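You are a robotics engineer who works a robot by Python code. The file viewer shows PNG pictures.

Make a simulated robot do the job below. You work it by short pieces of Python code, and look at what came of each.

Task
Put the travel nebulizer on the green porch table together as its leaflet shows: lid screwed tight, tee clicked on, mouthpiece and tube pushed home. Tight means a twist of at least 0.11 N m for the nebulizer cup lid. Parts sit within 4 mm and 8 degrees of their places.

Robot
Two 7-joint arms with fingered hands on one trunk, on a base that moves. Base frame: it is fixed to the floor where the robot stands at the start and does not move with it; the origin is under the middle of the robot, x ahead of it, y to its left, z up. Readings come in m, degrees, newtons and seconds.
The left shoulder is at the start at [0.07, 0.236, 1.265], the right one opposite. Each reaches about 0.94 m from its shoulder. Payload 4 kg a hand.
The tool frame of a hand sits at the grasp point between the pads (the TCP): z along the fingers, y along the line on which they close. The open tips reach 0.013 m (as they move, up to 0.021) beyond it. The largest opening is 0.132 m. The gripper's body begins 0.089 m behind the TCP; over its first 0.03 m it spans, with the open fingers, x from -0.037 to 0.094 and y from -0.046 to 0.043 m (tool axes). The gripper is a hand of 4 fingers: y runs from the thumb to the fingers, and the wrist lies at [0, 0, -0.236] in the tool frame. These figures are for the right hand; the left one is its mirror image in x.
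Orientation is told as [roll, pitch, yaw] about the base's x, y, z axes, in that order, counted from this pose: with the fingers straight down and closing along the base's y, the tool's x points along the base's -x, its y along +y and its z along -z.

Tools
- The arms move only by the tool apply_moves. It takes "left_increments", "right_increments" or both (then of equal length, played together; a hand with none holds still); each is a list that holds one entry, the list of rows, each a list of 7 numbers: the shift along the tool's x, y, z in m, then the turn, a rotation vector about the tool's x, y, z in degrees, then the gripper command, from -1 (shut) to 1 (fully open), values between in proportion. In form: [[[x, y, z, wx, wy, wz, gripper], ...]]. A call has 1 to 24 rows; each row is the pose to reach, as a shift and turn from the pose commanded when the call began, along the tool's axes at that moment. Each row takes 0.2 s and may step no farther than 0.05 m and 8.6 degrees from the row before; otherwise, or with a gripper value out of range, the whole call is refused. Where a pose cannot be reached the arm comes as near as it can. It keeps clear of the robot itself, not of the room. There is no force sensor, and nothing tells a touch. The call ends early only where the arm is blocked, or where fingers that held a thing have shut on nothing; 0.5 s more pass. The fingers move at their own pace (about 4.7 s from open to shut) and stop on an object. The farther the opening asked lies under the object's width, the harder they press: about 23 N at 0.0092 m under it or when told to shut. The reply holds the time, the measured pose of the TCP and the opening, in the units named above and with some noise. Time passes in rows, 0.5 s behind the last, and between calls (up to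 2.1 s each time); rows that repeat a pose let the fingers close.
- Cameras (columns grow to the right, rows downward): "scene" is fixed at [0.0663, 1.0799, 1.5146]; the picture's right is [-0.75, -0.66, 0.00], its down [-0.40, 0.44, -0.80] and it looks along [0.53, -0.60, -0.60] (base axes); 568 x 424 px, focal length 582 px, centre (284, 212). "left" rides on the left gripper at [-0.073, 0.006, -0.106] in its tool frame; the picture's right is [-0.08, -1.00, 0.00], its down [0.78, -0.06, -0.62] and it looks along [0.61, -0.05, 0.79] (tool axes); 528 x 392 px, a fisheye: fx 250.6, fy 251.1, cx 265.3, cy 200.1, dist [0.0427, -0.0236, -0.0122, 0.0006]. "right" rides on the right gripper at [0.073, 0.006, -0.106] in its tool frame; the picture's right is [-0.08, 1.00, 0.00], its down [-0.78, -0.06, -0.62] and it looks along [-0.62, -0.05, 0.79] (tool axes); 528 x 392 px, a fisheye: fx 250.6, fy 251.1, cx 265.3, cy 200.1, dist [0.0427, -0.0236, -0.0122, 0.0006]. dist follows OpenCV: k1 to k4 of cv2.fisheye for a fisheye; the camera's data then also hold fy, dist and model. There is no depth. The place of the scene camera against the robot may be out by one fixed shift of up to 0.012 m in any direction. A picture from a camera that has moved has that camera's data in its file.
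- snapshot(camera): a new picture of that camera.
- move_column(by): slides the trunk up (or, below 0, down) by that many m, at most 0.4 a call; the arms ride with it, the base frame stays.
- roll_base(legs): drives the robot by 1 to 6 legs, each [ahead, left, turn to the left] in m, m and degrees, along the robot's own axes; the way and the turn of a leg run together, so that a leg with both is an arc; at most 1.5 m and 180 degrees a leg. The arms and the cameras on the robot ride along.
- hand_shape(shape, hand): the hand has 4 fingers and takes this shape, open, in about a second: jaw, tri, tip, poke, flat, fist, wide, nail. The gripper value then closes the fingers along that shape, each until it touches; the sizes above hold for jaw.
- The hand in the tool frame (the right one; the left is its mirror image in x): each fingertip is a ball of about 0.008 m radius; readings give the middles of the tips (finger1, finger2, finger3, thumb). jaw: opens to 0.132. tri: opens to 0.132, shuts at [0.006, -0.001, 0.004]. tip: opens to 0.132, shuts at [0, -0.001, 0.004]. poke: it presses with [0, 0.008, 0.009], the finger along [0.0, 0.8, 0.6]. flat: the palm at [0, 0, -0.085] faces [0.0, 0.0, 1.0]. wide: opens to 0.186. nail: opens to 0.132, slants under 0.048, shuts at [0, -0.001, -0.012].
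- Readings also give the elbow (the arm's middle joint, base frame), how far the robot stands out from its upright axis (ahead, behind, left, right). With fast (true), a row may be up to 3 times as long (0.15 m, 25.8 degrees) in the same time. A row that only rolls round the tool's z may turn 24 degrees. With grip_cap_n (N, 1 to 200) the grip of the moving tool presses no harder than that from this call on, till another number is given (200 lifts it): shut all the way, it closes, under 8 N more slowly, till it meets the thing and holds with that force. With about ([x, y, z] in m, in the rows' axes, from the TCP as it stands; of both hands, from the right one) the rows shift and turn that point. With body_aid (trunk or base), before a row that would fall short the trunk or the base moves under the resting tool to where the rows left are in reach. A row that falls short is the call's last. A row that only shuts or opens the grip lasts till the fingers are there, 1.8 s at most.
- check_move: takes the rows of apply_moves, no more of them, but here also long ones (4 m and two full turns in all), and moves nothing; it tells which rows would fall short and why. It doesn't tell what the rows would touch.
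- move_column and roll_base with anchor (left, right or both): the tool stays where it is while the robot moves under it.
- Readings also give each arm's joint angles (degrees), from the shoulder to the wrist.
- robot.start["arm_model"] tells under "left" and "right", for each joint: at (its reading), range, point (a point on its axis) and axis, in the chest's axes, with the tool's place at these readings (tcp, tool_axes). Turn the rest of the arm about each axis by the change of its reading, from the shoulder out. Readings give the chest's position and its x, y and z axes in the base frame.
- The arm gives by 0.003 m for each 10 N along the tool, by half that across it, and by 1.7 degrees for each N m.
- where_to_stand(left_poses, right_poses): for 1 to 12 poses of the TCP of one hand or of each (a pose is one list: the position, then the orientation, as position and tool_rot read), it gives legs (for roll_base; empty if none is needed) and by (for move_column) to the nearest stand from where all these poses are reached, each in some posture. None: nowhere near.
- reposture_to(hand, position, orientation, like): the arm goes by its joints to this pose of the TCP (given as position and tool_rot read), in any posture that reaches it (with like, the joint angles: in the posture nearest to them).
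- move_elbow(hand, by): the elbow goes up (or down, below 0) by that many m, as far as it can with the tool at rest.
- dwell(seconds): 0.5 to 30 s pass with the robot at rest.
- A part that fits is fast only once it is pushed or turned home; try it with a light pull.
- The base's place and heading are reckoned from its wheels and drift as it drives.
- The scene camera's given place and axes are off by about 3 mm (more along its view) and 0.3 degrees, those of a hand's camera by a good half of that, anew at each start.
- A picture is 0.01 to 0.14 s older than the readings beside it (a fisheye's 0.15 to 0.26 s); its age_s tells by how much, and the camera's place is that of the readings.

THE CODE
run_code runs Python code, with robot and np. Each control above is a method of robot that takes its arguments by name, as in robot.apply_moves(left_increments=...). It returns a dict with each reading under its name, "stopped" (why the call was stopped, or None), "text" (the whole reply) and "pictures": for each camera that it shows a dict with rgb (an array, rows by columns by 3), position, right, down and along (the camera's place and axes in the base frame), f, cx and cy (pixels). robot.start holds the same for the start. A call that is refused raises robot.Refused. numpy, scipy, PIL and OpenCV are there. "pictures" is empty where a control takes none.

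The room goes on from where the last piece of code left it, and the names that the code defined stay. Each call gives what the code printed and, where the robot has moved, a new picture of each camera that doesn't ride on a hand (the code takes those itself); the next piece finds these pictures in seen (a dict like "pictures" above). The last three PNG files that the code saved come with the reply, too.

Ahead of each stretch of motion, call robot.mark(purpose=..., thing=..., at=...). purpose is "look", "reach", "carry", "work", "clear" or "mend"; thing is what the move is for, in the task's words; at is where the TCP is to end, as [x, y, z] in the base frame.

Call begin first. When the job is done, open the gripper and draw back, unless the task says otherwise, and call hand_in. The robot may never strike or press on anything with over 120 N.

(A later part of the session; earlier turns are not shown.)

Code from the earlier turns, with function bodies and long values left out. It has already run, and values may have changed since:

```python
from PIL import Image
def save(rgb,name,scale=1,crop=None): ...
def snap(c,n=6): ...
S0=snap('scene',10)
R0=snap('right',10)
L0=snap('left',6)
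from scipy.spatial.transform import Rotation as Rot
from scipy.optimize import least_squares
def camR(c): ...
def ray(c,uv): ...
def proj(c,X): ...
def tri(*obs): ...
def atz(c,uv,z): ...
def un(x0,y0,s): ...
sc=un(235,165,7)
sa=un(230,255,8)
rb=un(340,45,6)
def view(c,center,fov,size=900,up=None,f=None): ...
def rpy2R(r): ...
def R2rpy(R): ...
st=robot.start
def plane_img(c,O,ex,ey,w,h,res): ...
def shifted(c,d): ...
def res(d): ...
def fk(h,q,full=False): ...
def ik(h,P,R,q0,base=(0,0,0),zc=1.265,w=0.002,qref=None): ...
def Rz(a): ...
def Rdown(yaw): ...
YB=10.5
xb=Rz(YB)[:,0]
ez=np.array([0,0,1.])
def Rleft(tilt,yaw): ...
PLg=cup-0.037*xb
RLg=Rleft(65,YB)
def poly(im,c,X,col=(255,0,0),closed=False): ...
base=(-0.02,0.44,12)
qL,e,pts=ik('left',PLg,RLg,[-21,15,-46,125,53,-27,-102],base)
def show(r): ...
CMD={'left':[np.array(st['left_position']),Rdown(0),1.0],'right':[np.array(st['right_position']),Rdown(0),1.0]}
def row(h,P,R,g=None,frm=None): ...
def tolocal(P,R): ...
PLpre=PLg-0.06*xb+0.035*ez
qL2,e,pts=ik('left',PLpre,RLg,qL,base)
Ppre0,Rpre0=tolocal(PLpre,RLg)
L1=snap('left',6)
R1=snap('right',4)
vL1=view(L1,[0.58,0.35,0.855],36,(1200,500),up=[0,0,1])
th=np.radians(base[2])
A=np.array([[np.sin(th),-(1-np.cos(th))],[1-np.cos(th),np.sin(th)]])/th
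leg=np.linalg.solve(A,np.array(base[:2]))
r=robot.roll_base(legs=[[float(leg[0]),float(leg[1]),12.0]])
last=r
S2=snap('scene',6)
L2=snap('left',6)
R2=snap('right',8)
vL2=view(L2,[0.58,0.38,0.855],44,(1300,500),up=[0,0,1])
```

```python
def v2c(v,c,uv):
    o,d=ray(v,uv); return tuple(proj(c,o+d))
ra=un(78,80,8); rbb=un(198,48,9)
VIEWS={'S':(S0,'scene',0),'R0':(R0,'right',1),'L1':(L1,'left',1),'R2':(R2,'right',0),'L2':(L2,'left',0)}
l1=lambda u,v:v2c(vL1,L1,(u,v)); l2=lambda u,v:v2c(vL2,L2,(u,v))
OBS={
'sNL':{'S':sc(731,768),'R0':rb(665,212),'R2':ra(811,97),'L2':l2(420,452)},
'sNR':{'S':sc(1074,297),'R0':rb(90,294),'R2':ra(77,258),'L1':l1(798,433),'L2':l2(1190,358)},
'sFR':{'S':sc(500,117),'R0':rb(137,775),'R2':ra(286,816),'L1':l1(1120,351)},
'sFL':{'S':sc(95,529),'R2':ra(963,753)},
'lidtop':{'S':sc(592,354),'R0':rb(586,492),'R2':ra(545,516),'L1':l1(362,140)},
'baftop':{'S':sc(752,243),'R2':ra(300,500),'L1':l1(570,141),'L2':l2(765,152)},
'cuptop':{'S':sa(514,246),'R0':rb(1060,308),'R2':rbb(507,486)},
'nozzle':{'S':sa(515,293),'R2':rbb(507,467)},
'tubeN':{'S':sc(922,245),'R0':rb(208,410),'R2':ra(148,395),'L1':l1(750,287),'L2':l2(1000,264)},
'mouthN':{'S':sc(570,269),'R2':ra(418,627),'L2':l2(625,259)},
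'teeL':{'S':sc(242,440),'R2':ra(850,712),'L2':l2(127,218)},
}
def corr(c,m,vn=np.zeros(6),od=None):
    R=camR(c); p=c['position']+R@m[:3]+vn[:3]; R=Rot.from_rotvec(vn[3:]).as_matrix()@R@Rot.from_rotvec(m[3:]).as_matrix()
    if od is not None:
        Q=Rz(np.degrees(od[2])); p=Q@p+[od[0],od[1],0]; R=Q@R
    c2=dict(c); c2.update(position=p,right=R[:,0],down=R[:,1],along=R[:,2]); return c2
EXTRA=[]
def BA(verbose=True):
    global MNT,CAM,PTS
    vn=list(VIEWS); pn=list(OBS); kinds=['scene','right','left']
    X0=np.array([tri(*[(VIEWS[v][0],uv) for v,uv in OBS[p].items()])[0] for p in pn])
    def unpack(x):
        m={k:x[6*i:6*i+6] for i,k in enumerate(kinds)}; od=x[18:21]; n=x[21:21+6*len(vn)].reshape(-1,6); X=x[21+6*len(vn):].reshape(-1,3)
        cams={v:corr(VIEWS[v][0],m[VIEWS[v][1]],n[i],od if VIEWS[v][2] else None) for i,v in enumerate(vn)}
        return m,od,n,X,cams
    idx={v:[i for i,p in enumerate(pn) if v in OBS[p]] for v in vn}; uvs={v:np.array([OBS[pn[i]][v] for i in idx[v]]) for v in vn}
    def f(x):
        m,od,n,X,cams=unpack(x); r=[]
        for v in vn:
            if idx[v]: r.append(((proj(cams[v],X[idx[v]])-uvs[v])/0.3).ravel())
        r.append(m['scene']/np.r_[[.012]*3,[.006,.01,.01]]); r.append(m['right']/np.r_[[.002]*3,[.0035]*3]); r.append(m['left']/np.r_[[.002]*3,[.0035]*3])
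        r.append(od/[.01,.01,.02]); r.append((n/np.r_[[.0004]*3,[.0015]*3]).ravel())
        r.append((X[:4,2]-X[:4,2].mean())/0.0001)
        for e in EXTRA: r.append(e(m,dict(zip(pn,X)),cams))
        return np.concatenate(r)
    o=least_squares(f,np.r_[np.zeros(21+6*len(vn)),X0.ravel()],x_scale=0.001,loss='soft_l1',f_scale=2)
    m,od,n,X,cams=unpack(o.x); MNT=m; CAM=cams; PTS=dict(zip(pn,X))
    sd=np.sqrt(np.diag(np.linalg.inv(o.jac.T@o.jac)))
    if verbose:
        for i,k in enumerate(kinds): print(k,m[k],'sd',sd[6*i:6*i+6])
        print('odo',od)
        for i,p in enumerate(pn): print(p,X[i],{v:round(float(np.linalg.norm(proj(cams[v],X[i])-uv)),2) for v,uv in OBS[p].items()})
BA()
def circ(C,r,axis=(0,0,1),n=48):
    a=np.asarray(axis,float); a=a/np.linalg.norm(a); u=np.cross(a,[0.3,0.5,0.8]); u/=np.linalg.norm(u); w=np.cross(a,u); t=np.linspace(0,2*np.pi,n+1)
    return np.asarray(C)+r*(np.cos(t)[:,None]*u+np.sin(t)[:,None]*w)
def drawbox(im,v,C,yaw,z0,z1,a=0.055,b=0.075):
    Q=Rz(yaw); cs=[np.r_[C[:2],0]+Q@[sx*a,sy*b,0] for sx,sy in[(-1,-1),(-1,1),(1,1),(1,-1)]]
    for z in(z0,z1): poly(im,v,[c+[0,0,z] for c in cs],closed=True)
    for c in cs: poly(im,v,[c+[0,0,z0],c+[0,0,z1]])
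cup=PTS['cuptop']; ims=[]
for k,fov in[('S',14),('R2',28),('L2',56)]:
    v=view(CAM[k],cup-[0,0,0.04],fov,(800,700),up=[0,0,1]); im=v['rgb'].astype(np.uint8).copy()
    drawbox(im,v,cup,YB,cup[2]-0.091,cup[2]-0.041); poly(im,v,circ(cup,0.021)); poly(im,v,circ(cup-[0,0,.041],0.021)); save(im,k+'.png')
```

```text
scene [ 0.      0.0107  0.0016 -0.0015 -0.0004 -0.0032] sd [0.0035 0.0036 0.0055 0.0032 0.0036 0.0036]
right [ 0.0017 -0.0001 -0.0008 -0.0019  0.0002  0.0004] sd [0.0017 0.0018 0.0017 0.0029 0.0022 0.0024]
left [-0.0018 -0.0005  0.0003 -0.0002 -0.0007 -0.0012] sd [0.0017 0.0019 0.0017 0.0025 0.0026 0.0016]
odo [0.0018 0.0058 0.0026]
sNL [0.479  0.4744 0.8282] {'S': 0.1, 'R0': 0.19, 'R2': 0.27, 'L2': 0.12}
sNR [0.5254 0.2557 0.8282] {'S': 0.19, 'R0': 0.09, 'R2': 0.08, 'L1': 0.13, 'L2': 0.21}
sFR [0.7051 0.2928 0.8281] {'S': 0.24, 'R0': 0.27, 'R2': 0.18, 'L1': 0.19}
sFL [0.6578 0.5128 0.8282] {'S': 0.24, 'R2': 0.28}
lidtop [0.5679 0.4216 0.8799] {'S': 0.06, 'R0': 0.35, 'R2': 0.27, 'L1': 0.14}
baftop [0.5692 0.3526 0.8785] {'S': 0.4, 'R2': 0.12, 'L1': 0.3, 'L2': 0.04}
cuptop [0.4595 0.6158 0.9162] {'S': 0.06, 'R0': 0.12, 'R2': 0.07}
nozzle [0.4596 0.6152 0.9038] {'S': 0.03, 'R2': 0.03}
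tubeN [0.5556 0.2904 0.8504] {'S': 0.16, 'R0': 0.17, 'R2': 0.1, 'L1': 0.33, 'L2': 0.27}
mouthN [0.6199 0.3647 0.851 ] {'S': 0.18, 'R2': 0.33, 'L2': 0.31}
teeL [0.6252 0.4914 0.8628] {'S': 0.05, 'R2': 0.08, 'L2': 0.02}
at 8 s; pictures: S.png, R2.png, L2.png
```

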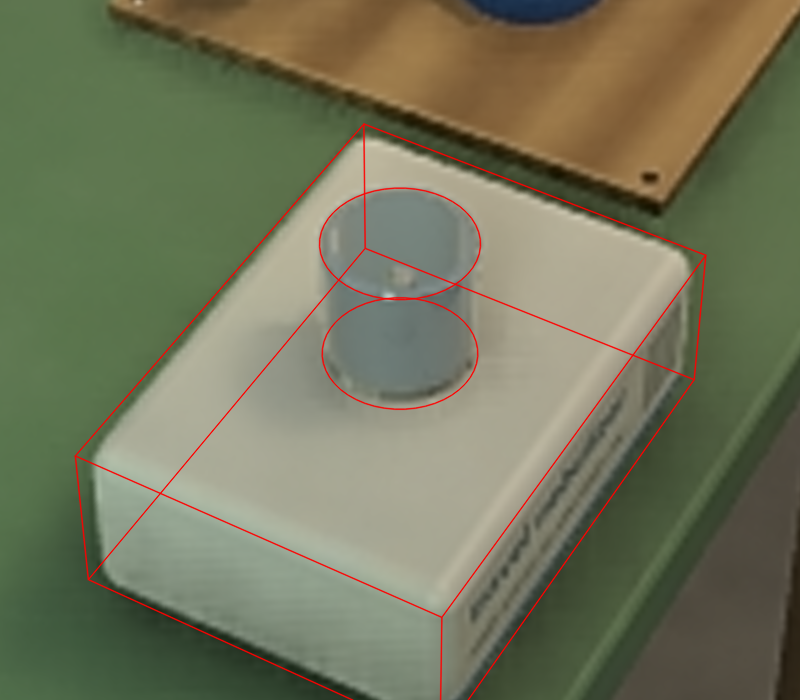

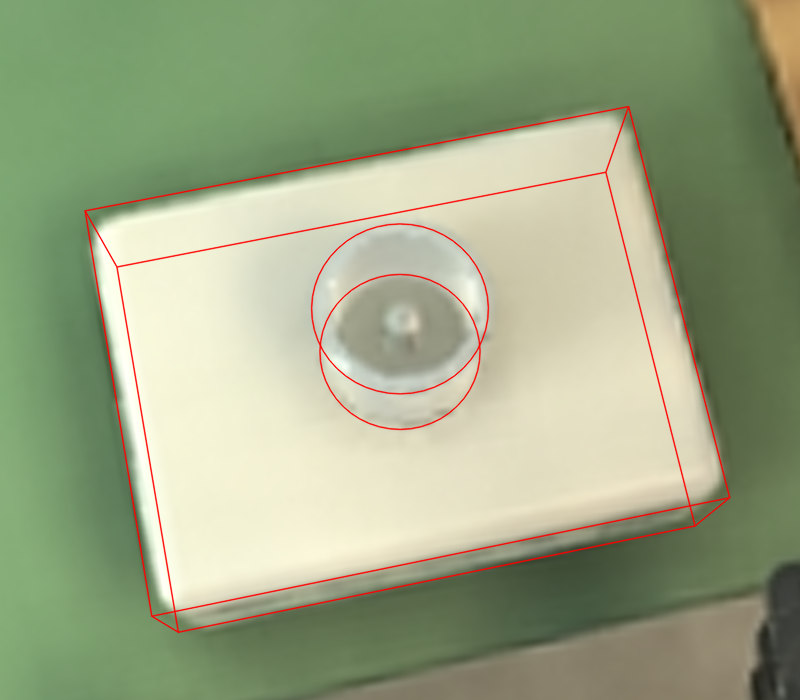

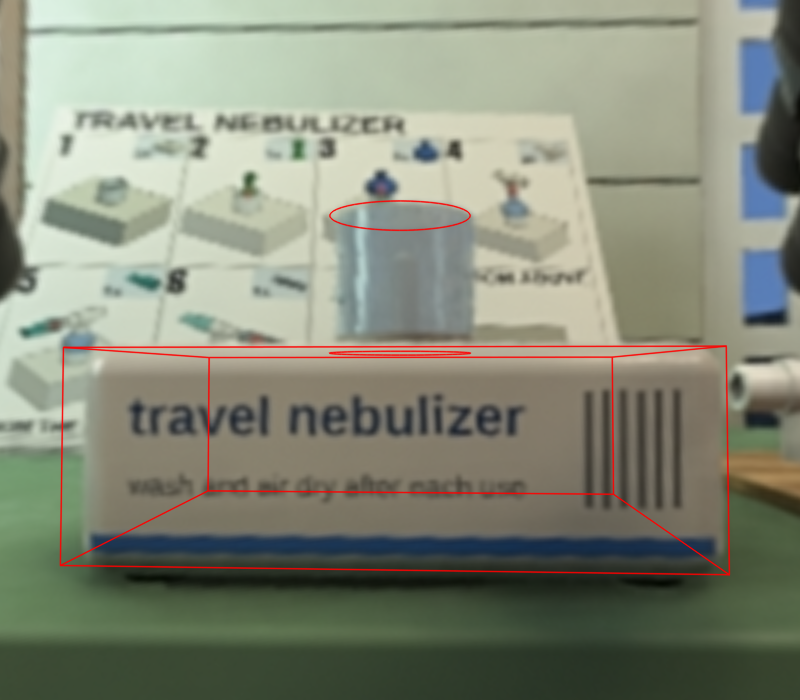

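```python
from scipy.interpolate import PchipInterpolator
def meas(h,r=None):
    r=r or last; return np.array(r[h+'_position']),rpy2R(r[h+'_tool_rot'])
def sync(h):
    P,R=meas(h); CMD[h][0]=P; CMD[h][1]=R
def yaw_of(R): return np.degrees(np.arctan2(-R[0,1],R[1,1]))
def ease(t): return 0.35*t+0.65*(3*t**2-2*t**3)
def curve(pts):
    """rounded polyline, by arc length"""
    pts=np.array(pts,float)
    if len(pts)>2:
        out=[pts[0]]
        for i in range(1,len(pts)-1):
            a,b,c=pts[i-1],pts[i],pts[i+1]; la,lc_=np.linalg.norm(b-a),np.linalg.norm(c-b)
            p0=b+(a-b)*min(0.45,0.05/la); p1=b+(c-b)*min(0.45,0.05/lc_)
            out+=[(1-t)**2*p0+2*t*(1-t)*b+t*t*p1 for t in np.linspace(0,1,12)]
        pts=np.array(out+[pts[-1]])
    s=np.r_[0,np.cumsum(np.linalg.norm(np.diff(pts,axis=0),axis=1))]; L=s[-1]
    return (lambda u:np.array([np.interp(u*L,s,pts[:,k]) for k in range(3)])),L
def traj(h,way,R1=None,dyaw=None,g=None,n=None,v=0.04,w=8.3,r0=0.0):
    P0,R0_,g0=CMD[h]; f,L=curve([P0]+list(way)); R1=R0_ if R1 is None else R1
    if dyaw is None: dyaw=0
    rv=Rot.from_matrix(R1@(Rz(dyaw)@R0_).T).as_rotvec()
    def mk(n):
        out=[]
        for i in range(1,n+1):
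            t=i/n; u=np.clip((t-r0)/(1-r0),0,1); u=0.7*u+0.3*(3*u*u-2*u**3)
            out.append((f(ease(t)),Rot.from_rotvec(rv*u).as_matrix()@Rz(dyaw*u)@R0_,g0 if g is None else g))
        return out
    if n: return mk(n)
    for n in range(1,100):
        T=[(P0,R0_,g0)]+mk(n)
        if all(np.linalg.norm(a[0]-b[0])<=v and np.degrees(Rot.from_matrix(a[1].T@b[1]).magnitude())<=w for a,b in zip(T,T[1:])): return T[1:]
def run(left=None,right=None,check=False,quiet=False,**kw):
    global last
    T={h:t for h,t in(('left',left),('right',right)) if t}
    N=max(len(t) for t in T.values()); T={h:list(t)+[t[-1]]*(N-len(t)) for h,t in T.items()}
    for i in range(0,N,24):
        args={h+'_increments':[[row(h,*p) for p in t[i:i+24]]] for h,t in T.items()}
        if check: print(robot.check_move(**args)['text']); return
        r=robot.apply_moves(**args,**kw); last=r
        for h,t in T.items(): CMD[h]=list(t[i:i+24][-1])
        if r['stopped']: print(r['text']); break
    if not quiet:
        show(r)
        for h in T:
            P,R=meas(h); print(h,'err',(P-CMD[h][0])*1000,np.degrees(Rot.from_matrix(R@CMD[h][1].T).as_rotvec()))
        ex_=[l for l in r['text'].split('\n') if l.split(':')[0] not in st]
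        if ex_: print(ex_)
    return r
def mark(p,t,at): robot.mark(purpose=p,thing=t,at=[round(float(x),4) for x in at])
def G(w,full=0.132): return float(np.clip(2*w/full-1,-1,1))
YB=10.8; xb=Rz(YB)[:,0]; yb=Rz(YB)[:,1]
cup=PTS['cuptop']-0.0007*yb
PLg=cup-0.036*xb-0.001*yb; PLg[2]=0.856; RLg=Rleft(64,YB)
mark('reach','travel nebulizer (compressor)',PLg)
r=robot.hand_shape(shape='wide',hand='left'); last=r; print(r['left_fingertips'])
baf=PTS['baftop'].copy()
mark('reach','green baffle',baf)
r=robot.hand_shape(shape='tip',hand='right'); last=r; print(r['text'])
sync('left'); sync('right')
TR=traj('right',[baf+[0,0,0.16],baf+[0,0,0.045]],Rdown(115),g=G(0.04))
TL=traj('left',[PLg-0.035*xb+0.004*ez,PLg],RLg,n=len(TR))
print(len(TR)); run(TL,TR,check=True)
```

```text
[[-0.0228, 0.1019, -0.012], [-0.0004, 0.1021, -0.0119], [0.0229, 0.1021, -0.012], [0.0002, -0.101, -0.015]]
time_s: 10.3
left_position: [0.3629, 0.5932, 0.8921]
left_tool_rot: [-0.1, 64.8, -168.8]
left_gripper_width: 0.1853
left_shape: wide
left_fingertips: [[-0.0228, 0.1012, -0.0126], [0.0001, 0.103, -0.0133], [0.0225, 0.102, -0.013], [-0.0003, -0.1012, -0.0158]]
left_joint angles: [-28.0, 8.5, -51.3, 131.2, 56.1, -22.2, -115.5]
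left_elbow: [-0.1515, 0.6773, 0.9503]
right_position: [0.4279, 0.625, 1.1777]
right_tool_rot: [-0.2, 0.0, 12.6]
right_gripper_width: 0.1322
right_shape: tip
right_fingertips: [[0.0225, 0.0999, -0.0105], [0.0, 0.0738, 0.0045], [-0.0226, 0.1003, -0.0102], [-0.0004, -0.0762, 0.004]]
right_joint angles: [129.0, -4.2, -101.8, 79.3, -83.7, 40.9, 81.7]
right_elbow: [0.3517, 0.3412, 1.4775]
trunk travel left (down, up): [-0.745, 0.195]
robot x, y, heading: [-0.0195, 0.439, 12.2]
stands out: [0.527, 0.288, 0.346, 0.296]
chest position: [-0.0186, 0.4411, 1.2647]
chest axes: [[0.9758, 0.2186, -0.002], [-0.2186, 0.9758, -0.0006], [0.0018, 0.001, 1.0]]
15
every row is in reach
left fingertips at the last pose, as now bent (base frame): [[0.421, 0.503, 0.841], [0.431, 0.505, 0.862], [0.441, 0.506, 0.883], [0.391, 0.705, 0.863]]
right fingertips at the last pose, as now bent (base frame): [[0.487, 0.29, 0.933], [0.501, 0.322, 0.918], [0.467, 0.332, 0.933], [0.637, 0.385, 0.919]]
at 10 s; pictures: scene
```

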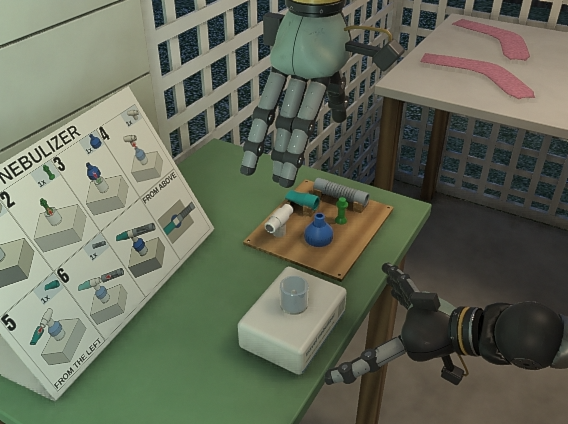

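```python
TR=traj('right',[baf+[0,0,0.16],baf+[0,0,0.045]],Rdown(125),g=G(0.04))
TL=traj('left',[PLg-0.035*xb+0.004*ez,PLg],RLg,n=len(TR))
mark('reach','green baffle, and the compressor with the left hand',baf+[0,0,0.045])
run(TL,TR)
S3=snap('scene',6); L3=snap('left',6); R3=snap('right',6); st3=last
print(last['right_fingertips'])
save(L3['rgb'][::-1,::-1],'a.png',2); save(R3['rgb'],'b.png',2); save(S3['rgb'],'c.png',4,(220,140,470,400))
```

```text
stopped: None t 14.6
left [0.4237, 0.6068, 0.8568] [0.3, 64.5, -169.2] 0.1853 [-19.2, 8.4, -45.4, 121.3, 49.6, -27.9, -105.5]
right [0.5667, 0.3549, 0.9238] [-0.1, 0.0, 125.1] 0.0405 [110.6, 31.8, -126.8, 97.1, -62.4, 13.9, -49.3]
base [-0.0195, 0.439, 12.2] chest [-0.0162, 0.4404, 1.2634]
left err [-0.7865 -0.6313  0.8   ] [-0.0343 -0.5156 -0.2702]
right err [-2.5438  2.2612  0.3121] [ 0.0574 -0.0819  0.1   ]
["left joints allow a turn about the tool's z of: [70.0, -100.0]", "right joints allow a turn about the tool's z of: [230.0, -130.0]"]
[[0.0229, 0.103, -0.0131], [0.0003, 0.0278, 0.0053], [-0.0229, 0.1031, -0.0128], [-0.0001, -0.0291, 0.0023]]
at 15 s; pictures: scene, a.png, b.png, c.png
```

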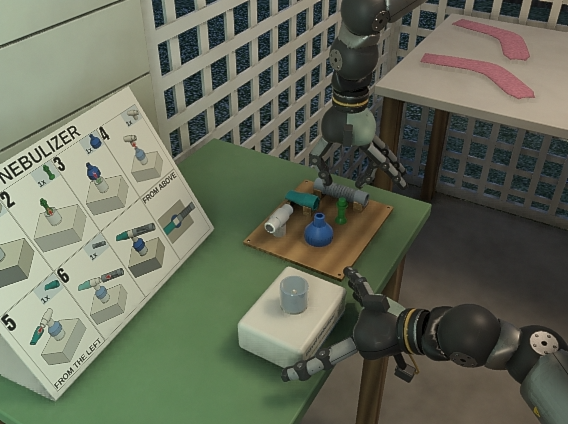

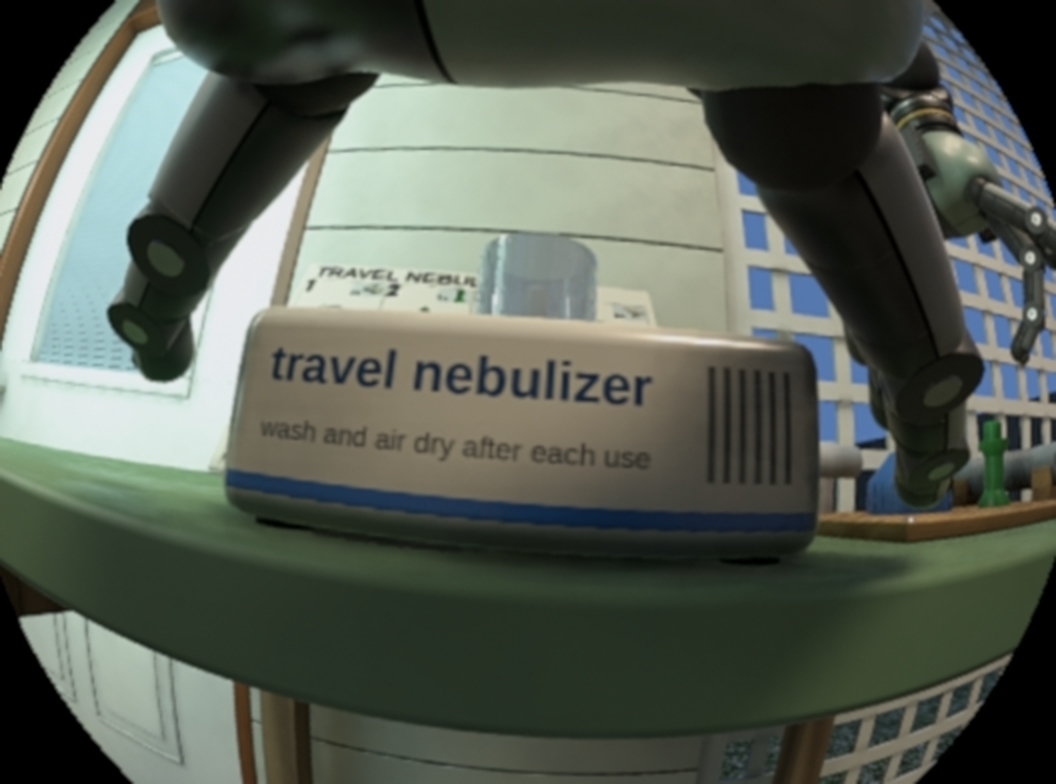

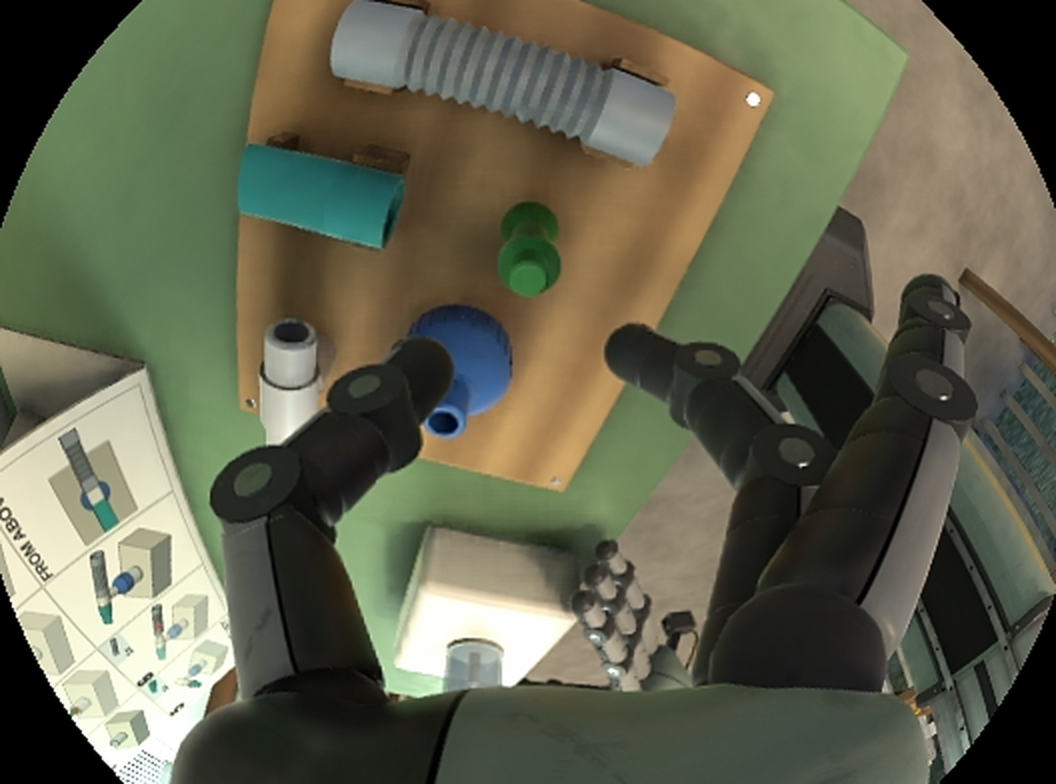

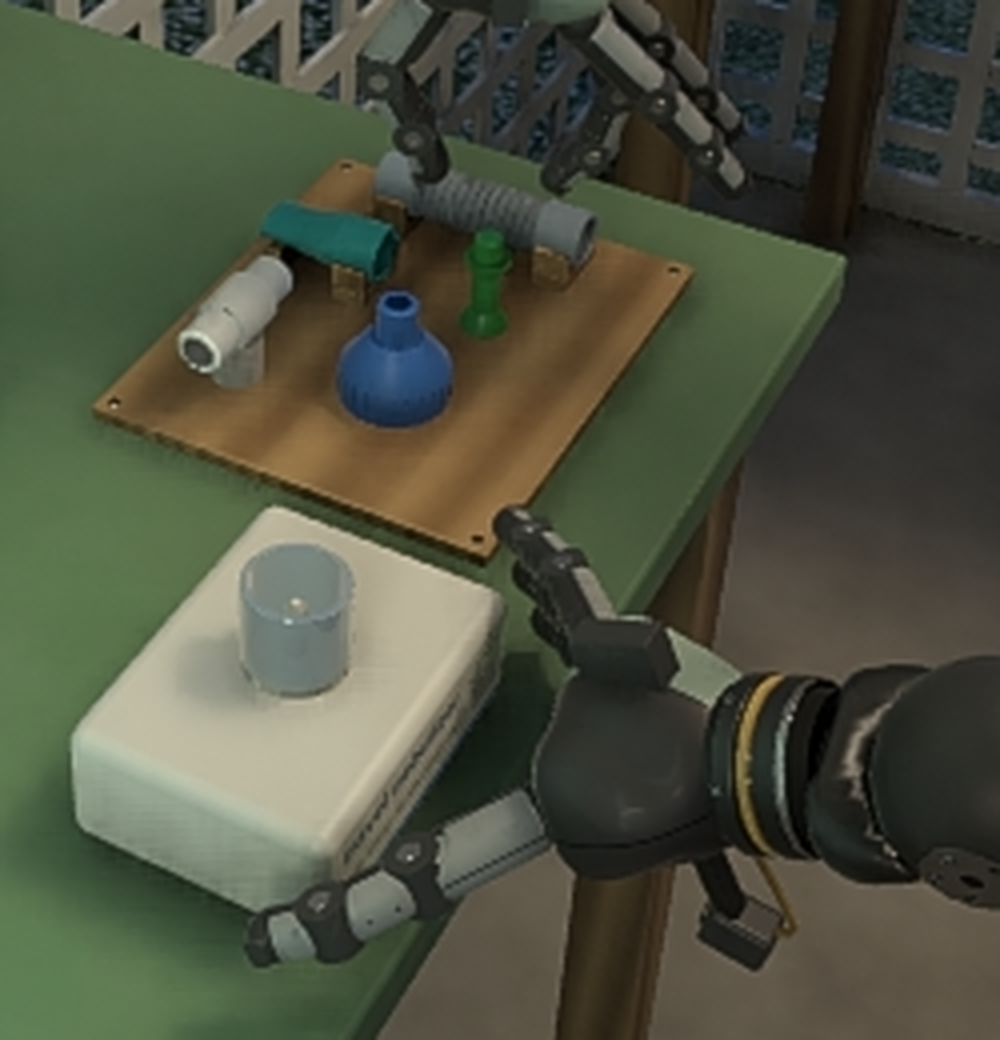

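```python
print(last['chest axes'],last['left_fingertips'])
def crop(c,x0,y0,x1,y1,s,gam=1.0):
    im=Image.fromarray(np.clip(255*(np.asarray(c['rgb'])/255.)**gam,0,255).astype(np.uint8)).crop((x0,y0,x1,y1)).resize(((x1-x0)*s,(y1-y0)*s),Image.BICUBIC)
    v=dict(c); v['rgb']=np.array(im); v['f']=c['f']*s; v['cx']=(c['cx']-x0)*s; v['cy']=(c['cy']-y0)*s
    if 'fy' in c: v['fy']=c['fy']*s
    return v
def tipsW(h,r):
    P,R=meas(h,r); return P+np.array(r[h+'_fingertips'])@R.T
def ball(im,v,C,r=0.008,col=(255,0,0)): poly(im,v,circ(C,r,C-v['position']),col)
c=corr(R3,MNT['right'])
v=crop(c,190,90,340,250,7,0.7)
for t in tipsW('right',st3): ball(v['rgb'],v,t)
for k in('baftop','lidtop','sNL'): poly(v['rgb'],v,circ(PTS[k],0.001))
save(v['rgb'],'a.png')
save(crop(c,110,0,250,230,5,0.8)['rgb'],'b.png')
def blob(c,uv,r=4,sign=-1):
    g=np.asarray(c['rgb'],float)[...,0] if sign<0 else np.asarray(c['rgb'],float)[...,2]
    u0,v0=int(uv[0]),int(uv[1]); p=g[v0-r:v0+r+1,u0-r:u0+r+1]; w=np.clip(sign*(p-np.median(p)),0,None); w[w<0.25*w.max()]=0
    yy,xx=np.mgrid[v0-r:v0+r+1,u0-r:u0+r+1]; return ((w*xx).sum()/w.sum()+.5,(w*yy).sum()/w.sum()+.5)
print(blob(R3,(376,50),6,1),[proj(c,PTS[k]) for k in('sNR','sNL','sFL','baftop','lidtop')])
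```

```text
[[0.9758, 0.2186, -0.0025], [-0.2186, 0.9758, 0.0006], [0.0026, -0.0001, 1.0]] [[-0.0228, 0.1012, -0.0126], [0.0001, 0.103, -0.0133], [0.0225, 0.102, -0.013], [-0.0003, -0.1012, -0.0158]]
(np.float64(376.6732458388872), np.float64(49.7221880447042)) [array([371.5916,  53.1771]), array([275.5149, 242.7682]), array([125.1706, 204.1717]), array([260.0066, 144.4946]), array([218.7498, 214.0675])]
at 15 s; pictures: a.png, b.png
```

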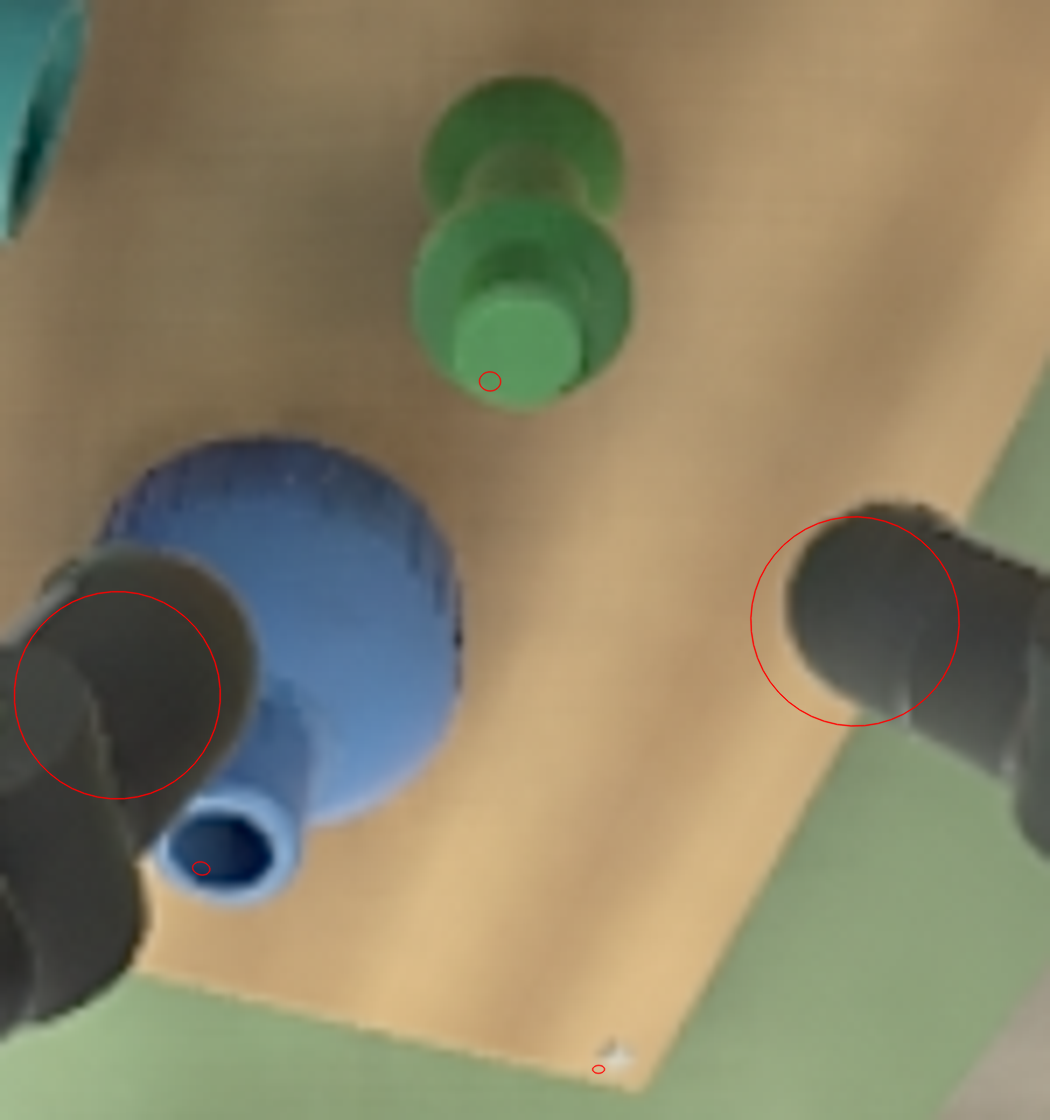

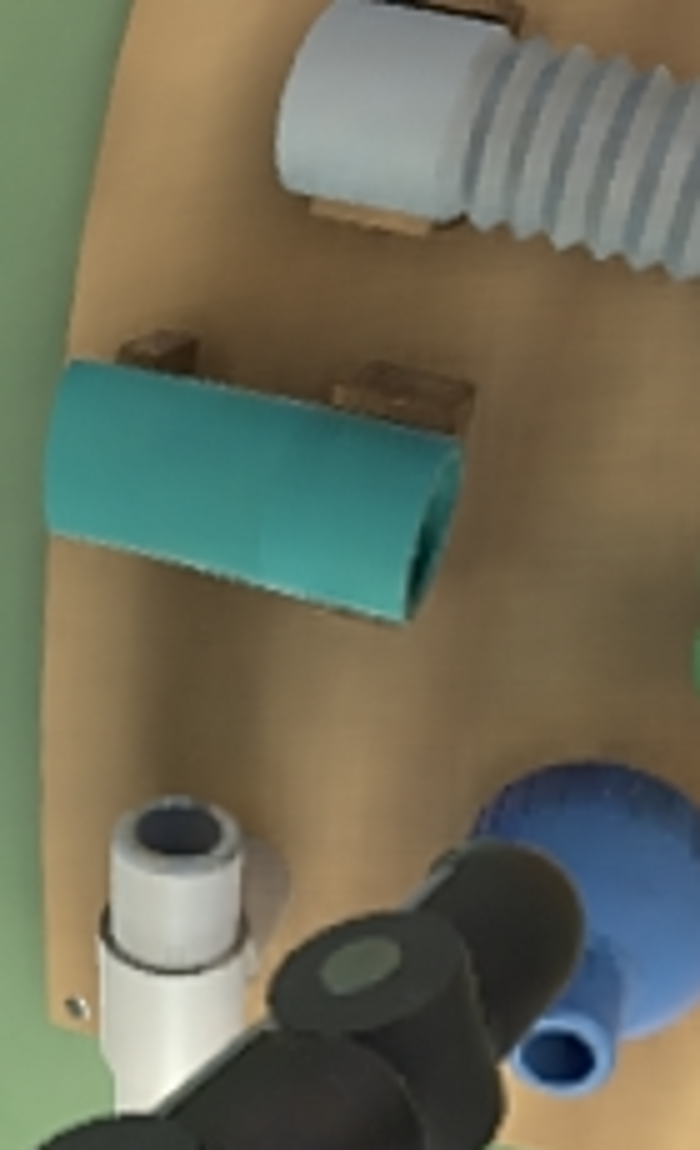

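```python
from scipy.ndimage import map_coordinates, gaussian_filter1d
def edges(c,U,N,rad=3.0,thr=6,ch=None):
    """subpixel strongest colour edge along normals N from pixel points U"""
    img=np.asarray(c['rgb'],float); t=np.arange(-rad-1,rad+1.01,0.125); out=[]; ok=[]
    for u,n in zip(U,N):
        tg=np.array([-n[1],n[0]]); pr=0
        for s_ in(-0.7,0,0.7):
            p=u+t[:,None]*n+s_*tg-0.5
            pr=pr+np.stack([map_coordinates(img[...,k],[p[:,1],p[:,0]],order=1,mode='nearest') for k in range(3)],1)/3
        d=gaussian_filter1d(pr,4,axis=0,order=1)*8
        g=np.linalg.norm(d,axis=1) if ch is None else d@np.array(ch,float)
        g2=np.where(np.abs(t)<=rad,g,-1e9); i=np.argmax(g2); out.append(u+t[i]*n); ok.append(g[i]>thr and abs(t[i])<rad-0.1)
    return np.array(out),np.array(ok)
def rays(c,U): return np.array([ray(c,u)[1] for u in U])
def fitball(c,uv,rpx,a0,a1):
    uv=np.array(uv,float)
    a=np.radians(np.linspace(a0,a1,25)); N=np.stack([np.cos(a),np.sin(a)],1)
    E,ok=edges(c,uv+rpx*N,N,3,4); D=rays(c,E[ok])
    o=least_squares(lambda x:(np.arccos(D@ray(c,x[:2])[1])-x[2])*250,np.r_[uv,rpx/250],loss='soft_l1',f_scale=0.3)
    return o.x,np.std(o.fun),ok.sum(),E[ok]
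r3=un(190,90,7); r3b=un(110,0,5)
TIPS=[]
for c,h,stt,i,uv,rp,a0,a1 in [(R3,'right',st3,1,r3(889,604),14.7,125,275),(R3,'right',st3,3,r3(145,660),16,-85,35),
   (R0,'right',st,0,(404,135),15,170,300),(R2,'right',st,0,(404,135),15,170,290),(R2,'right',st,3,(136,191),15.5,-90,20),
   (L0,'left',st,0,(125,137),15,-120,10),(L1,'left',st,0,(125,137),15,-120,10),(L1,'left',st,3,(397,192),15.5,160,275),(L0,'left',st,1,(134,174),14,-90,20)]:
    x,sd,n,E=fitball(c,uv,rp,a0,a1)
    cp=np.array([0.073 if h=='right' else -0.073,0.006,-0.106]); dist=np.linalg.norm(np.array(stt[h+'_fingertips'][i])-cp)
    print(h,i,x[:2],'r',np.sin(x[2])*dist,sd,n); TIPS.append((h,np.array(stt[h+'_fingertips'][i]),x[:2],i,E,sd))
for c,h,stt in[(R0,'right',st),(R3,'right',st3),(L0,'left',st),(L3,'left',st3)]:
    P,R=meas(h,stt); print(h,R.T@(c['position']-P),(R.T@camR(c)).T.ravel())
```

```text
right 1 [316.7591 176.4198] r 0.007697138062961629 0.14898787092274487 25
right 3 [210.5178 185.4337] r 0.008655492268198775 0.19647841885904113 25
right 0 [403.0343 135.634 ] r 0.007838220120944995 0.20348655357813947 25
right 0 [403.4494 135.2524] r 0.007882527439785514 0.12505859821180437 25
right 3 [135.6696 191.8705] r 0.009794497868951165 0.3601337175715237 25
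left 0 [126.7812 136.4015] r 0.007594630933737732 0.2806833799665618 25
left 0 [126.5636 135.1551] r 0.007175167989941943 0.5612695416220262 23
left 3 [396.8578 192.9444] r 0.009433649351397571 0.0797642499101088 25
left 1 [134.6524 174.0306] r 0.007760814452309288 0.053150242741890626 25
right [ 0.0724  0.0058 -0.1075] [-0.0769  0.997   0.0014 -0.7842 -0.0596 -0.6176 -0.6157 -0.0486  0.7865]
right [ 0.0745  0.0069 -0.1055] [-0.0774  0.997   0.0022 -0.7855 -0.0596 -0.6159 -0.614  -0.0494  0.7878]
left [-0.0734  0.0067 -0.1074] [-0.0776 -0.997  -0.0006  0.7831 -0.0606 -0.619   0.6171 -0.0484  0.7854]
left [-0.0725  0.005  -0.1053] [-0.0776 -0.997  -0.0003  0.7852 -0.0609 -0.6162  0.6144 -0.0481  0.7876]
at 15 s; pictures: none, as the robot has not moved
```

```python
print(R0['position'],R1['position'],R0['along'],R1['along'])
def orth(M): U,_,Vt=np.linalg.svd(M); return U@Vt
MR={'right':orth(np.array([[-0.0774,0.997,0.001],[-0.7845,-0.0603,-0.6172],[-0.6153,-0.0486,0.7868]]).T),'left':orth(np.array([[-0.0774,-0.997,-0.001],[0.7845,-0.0603,-0.6172],[0.6153,-0.0486,0.7868]]).T)}
MP={'right':np.array([0.073,0.006,-0.106]),'left':np.array([-0.073,0.006,-0.106])}
def toolcam(h):
    c={k:R0[k] for k in('f','fy','cx','cy','dist','model')}; c.update(position=MP[h],right=MR[h][:,0],down=MR[h][:,1],along=MR[h][:,2]); return c
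def tcp_from(c,h):
    R=camR(c)@MR[h].T; return c['position']-R@MP[h],R
def tipres(m,X,cams):
    r=[]
    for h,T,uv,i,E,sd in TIPS:
        r.append((proj(corr(toolcam(h),m[h]),T)-uv)/(1.0 if i!=3 and sd<0.3 else 2.0))
    return np.concatenate(r)
EXTRA[:]=[tipres]
VIEWS['R3']=(R3,'right',0); VIEWS['L3']=(L3,'left',0)
OBS['sNR']['R3']=(376.67,49.72); OBS['sNL']['R3']=r3(616,1055); OBS['sFL']['R3']=r3b(78,1007); OBS['baftop']['R3']=r3(519,347); OBS['lidtop']['R3']=r3(223,850)
save(crop(L3,430,190,528,280,10,0.7)['rgb'],'a.png')
BA()
print(tcp_from(R3,'right')[0],tcp_from(R2,'right')[0],tcp_from(R0,'right')[0])
vL3=view(L3,[0.55,0.38,0.855],30,(900,600),up=[0,0,1]); save(255*(vL3['rgb']/255)**.7,'a.png')
```

```text
[0.4057 0.0895 1.2835] [0.4056 0.0891 1.2838] [ 0.6143 -0.05   -0.7875] [ 0.6134 -0.0505 -0.7882]
scene [-0.0009  0.0091 -0.0016 -0.0014  0.0012  0.0006] sd [0.0029 0.0031 0.0035 0.0031 0.0031 0.0032]
right [ 0.0006 -0.0008 -0.0009 -0.0054 -0.0018  0.0031] sd [0.0005 0.0004 0.0007 0.0022 0.0018 0.002 ]
left [-0.0011 -0.0005  0.001   0.0006 -0.005  -0.0026] sd [0.0006 0.0005 0.0008 0.0024 0.0025 0.0016]
odo [-0.0003  0.0039  0.0014]
sNL [0.4798 0.4726 0.8279] {'S': 0.1, 'R0': 0.12, 'R2': 0.35, 'L2': 0.35, 'R3': 0.12}
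sNR [0.525  0.2526 0.8279] {'S': 0.22, 'R0': 0.03, 'R2': 0.2, 'L1': 0.25, 'L2': 0.25, 'R3': 0.28}
sFR [0.7061 0.2892 0.8279] {'S': 0.16, 'R0': 0.24, 'R2': 0.25, 'L1': 0.23}
sFL [0.6599 0.51   0.8279] {'S': 0.12, 'R2': 0.45, 'R3': 0.11}
lidtop [0.5686 0.419  0.8798] {'S': 0.09, 'R0': 0.46, 'R2': 0.27, 'L1': 0.13, 'R3': 0.14}
baftop [0.5701 0.3495 0.8783] {'S': 0.45, 'R2': 0.23, 'L1': 0.27, 'L2': 0.16, 'R3': 0.12}
cuptop [0.4607 0.6141 0.9159] {'S': 0.05, 'R0': 0.11, 'R2': 0.1}
nozzle [0.4608 0.6135 0.9034] {'S': 0.0, 'R2': 0.0}
tubeN [0.5557 0.2874 0.8502] {'S': 0.16, 'R0': 0.14, 'R2': 0.04, 'L1': 0.32, 'L2': 0.26}
mouthN [0.6208 0.3616 0.8507] {'S': 0.19, 'R2': 0.36, 'L2': 0.32}
teeL [0.6267 0.4887 0.8626] {'S': 0.05, 'R2': 0.02, 'L2': 0.06}
[0.567  0.3531 0.9232] [0.4272 0.6261 1.1759] [0.4786 0.0833 1.1774]
at 15 s; pictures: a.png
```

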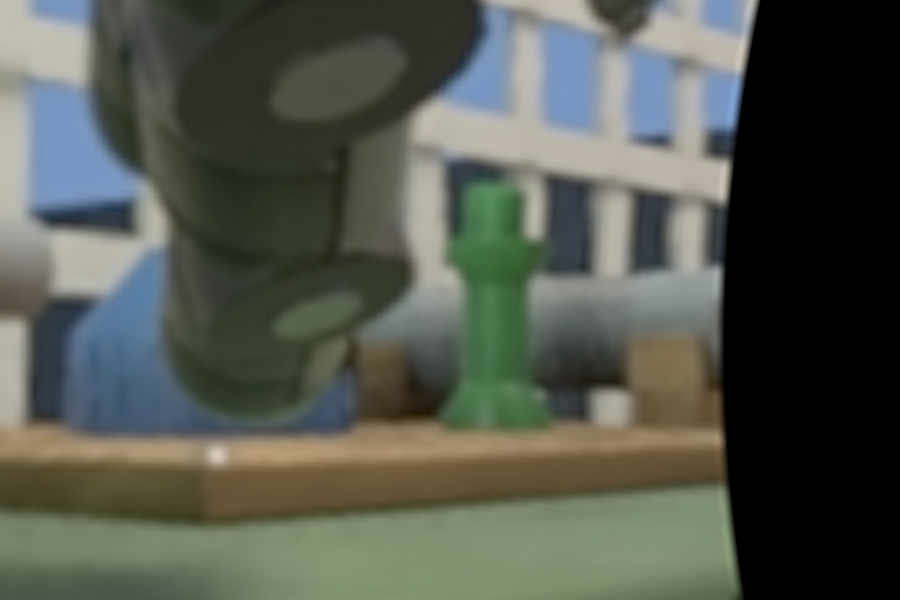

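```python
l3=lambda u,v:v2c(vL3,L3,(u,v))
OBS['baftop']['L3']=l3(492,184); OBS['sNL']['L3']=l3(217,456)
BA(False)
def TC(h): return corr(toolcam(h),MNT[h])
def tcp_of(cam,h):
    t=TC(h); R=camR(cam)@camR(t).T; return cam['position']-R@t['position'],R
P,R=tcp_of(CAM['R3'],'right'); print(P,R2rpy(R),PTS['baftop'],tcp_of(CAM['L3'],'left')[0],(PTS['cuptop']-tcp_of(CAM['L3'],'left')[0])@Rz(YB))
CMD['right'][0]=P
baf=PTS['baftop'].copy()
tgt=baf+[0,0,0.0007]+Rdown(125)@[0,0.0008,0]
mark('reach','green baffle; left hand holds the compressor',tgt)
TR=traj('right',[tgt],g=G(0.024),v=0.012)
TL=[(CMD['left'][0],CMD['left'][1],G(0.150,0.186))]*len(TR)
run(TL,TR)
S4=snap('scene',6); L4=snap('left',6); R4=snap('right',6); st4=last
print(last['right_fingertips'],last['left_fingertips'],tcp_from(R4,'right')[0])
save(L4['rgb'][::-1,::-1],'a.png',2); save(R4['rgb'],'b.png',2); save(S4['rgb'],'c.png',4,(220,140,470,400))
```

```text
[0.567  0.3538 0.9231] [ -0.2011   0.0517 125.1178] [0.5701 0.3494 0.8791] [0.4246 0.6081 0.8563] [ 0.0362 -0.0012  0.0602]
stopped: None t 16.1
left [0.4229, 0.6062, 0.8561] [0.4, 64.4, -169.1] 0.1571 [-19.2, 8.4, -45.4, 121.3, 49.6, -27.9, -105.5]
right [0.5695, 0.3489, 0.8799] [0.0, -0.1, 125.1] 0.0231 [103.7, 32.4, -124.9, 93.7, -61.7, 9.7, -52.1]
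base [-0.0195, 0.439, 12.2] chest [-0.0165, 0.4405, 1.2637]
left err [-1.5865 -1.2313  0.1   ] [-0.0957 -0.4256 -0.2601]
right err [ 0.0374 -0.0682  0.1463] [0.0819 0.0574 0.1   ]
["left joints allow a turn about the tool's z of: [70.0, -100.0]", "right joints allow a turn about the tool's z of: [230.0, -130.0]"]
[[0.0226, 0.0979, -0.0083], [0.0002, 0.0156, 0.004], [-0.023, 0.0985, -0.0086], [0.0001, -0.0209, 0.0031]] [[-0.0232, 0.0846, -0.0021], [-0.0002, 0.0863, -0.0026], [0.0221, 0.0845, -0.0023], [0.0003, -0.0865, -0.0045]] [0.5695 0.3478 0.8813]
at 16 s; pictures: scene, a.png, b.png, c.png
```

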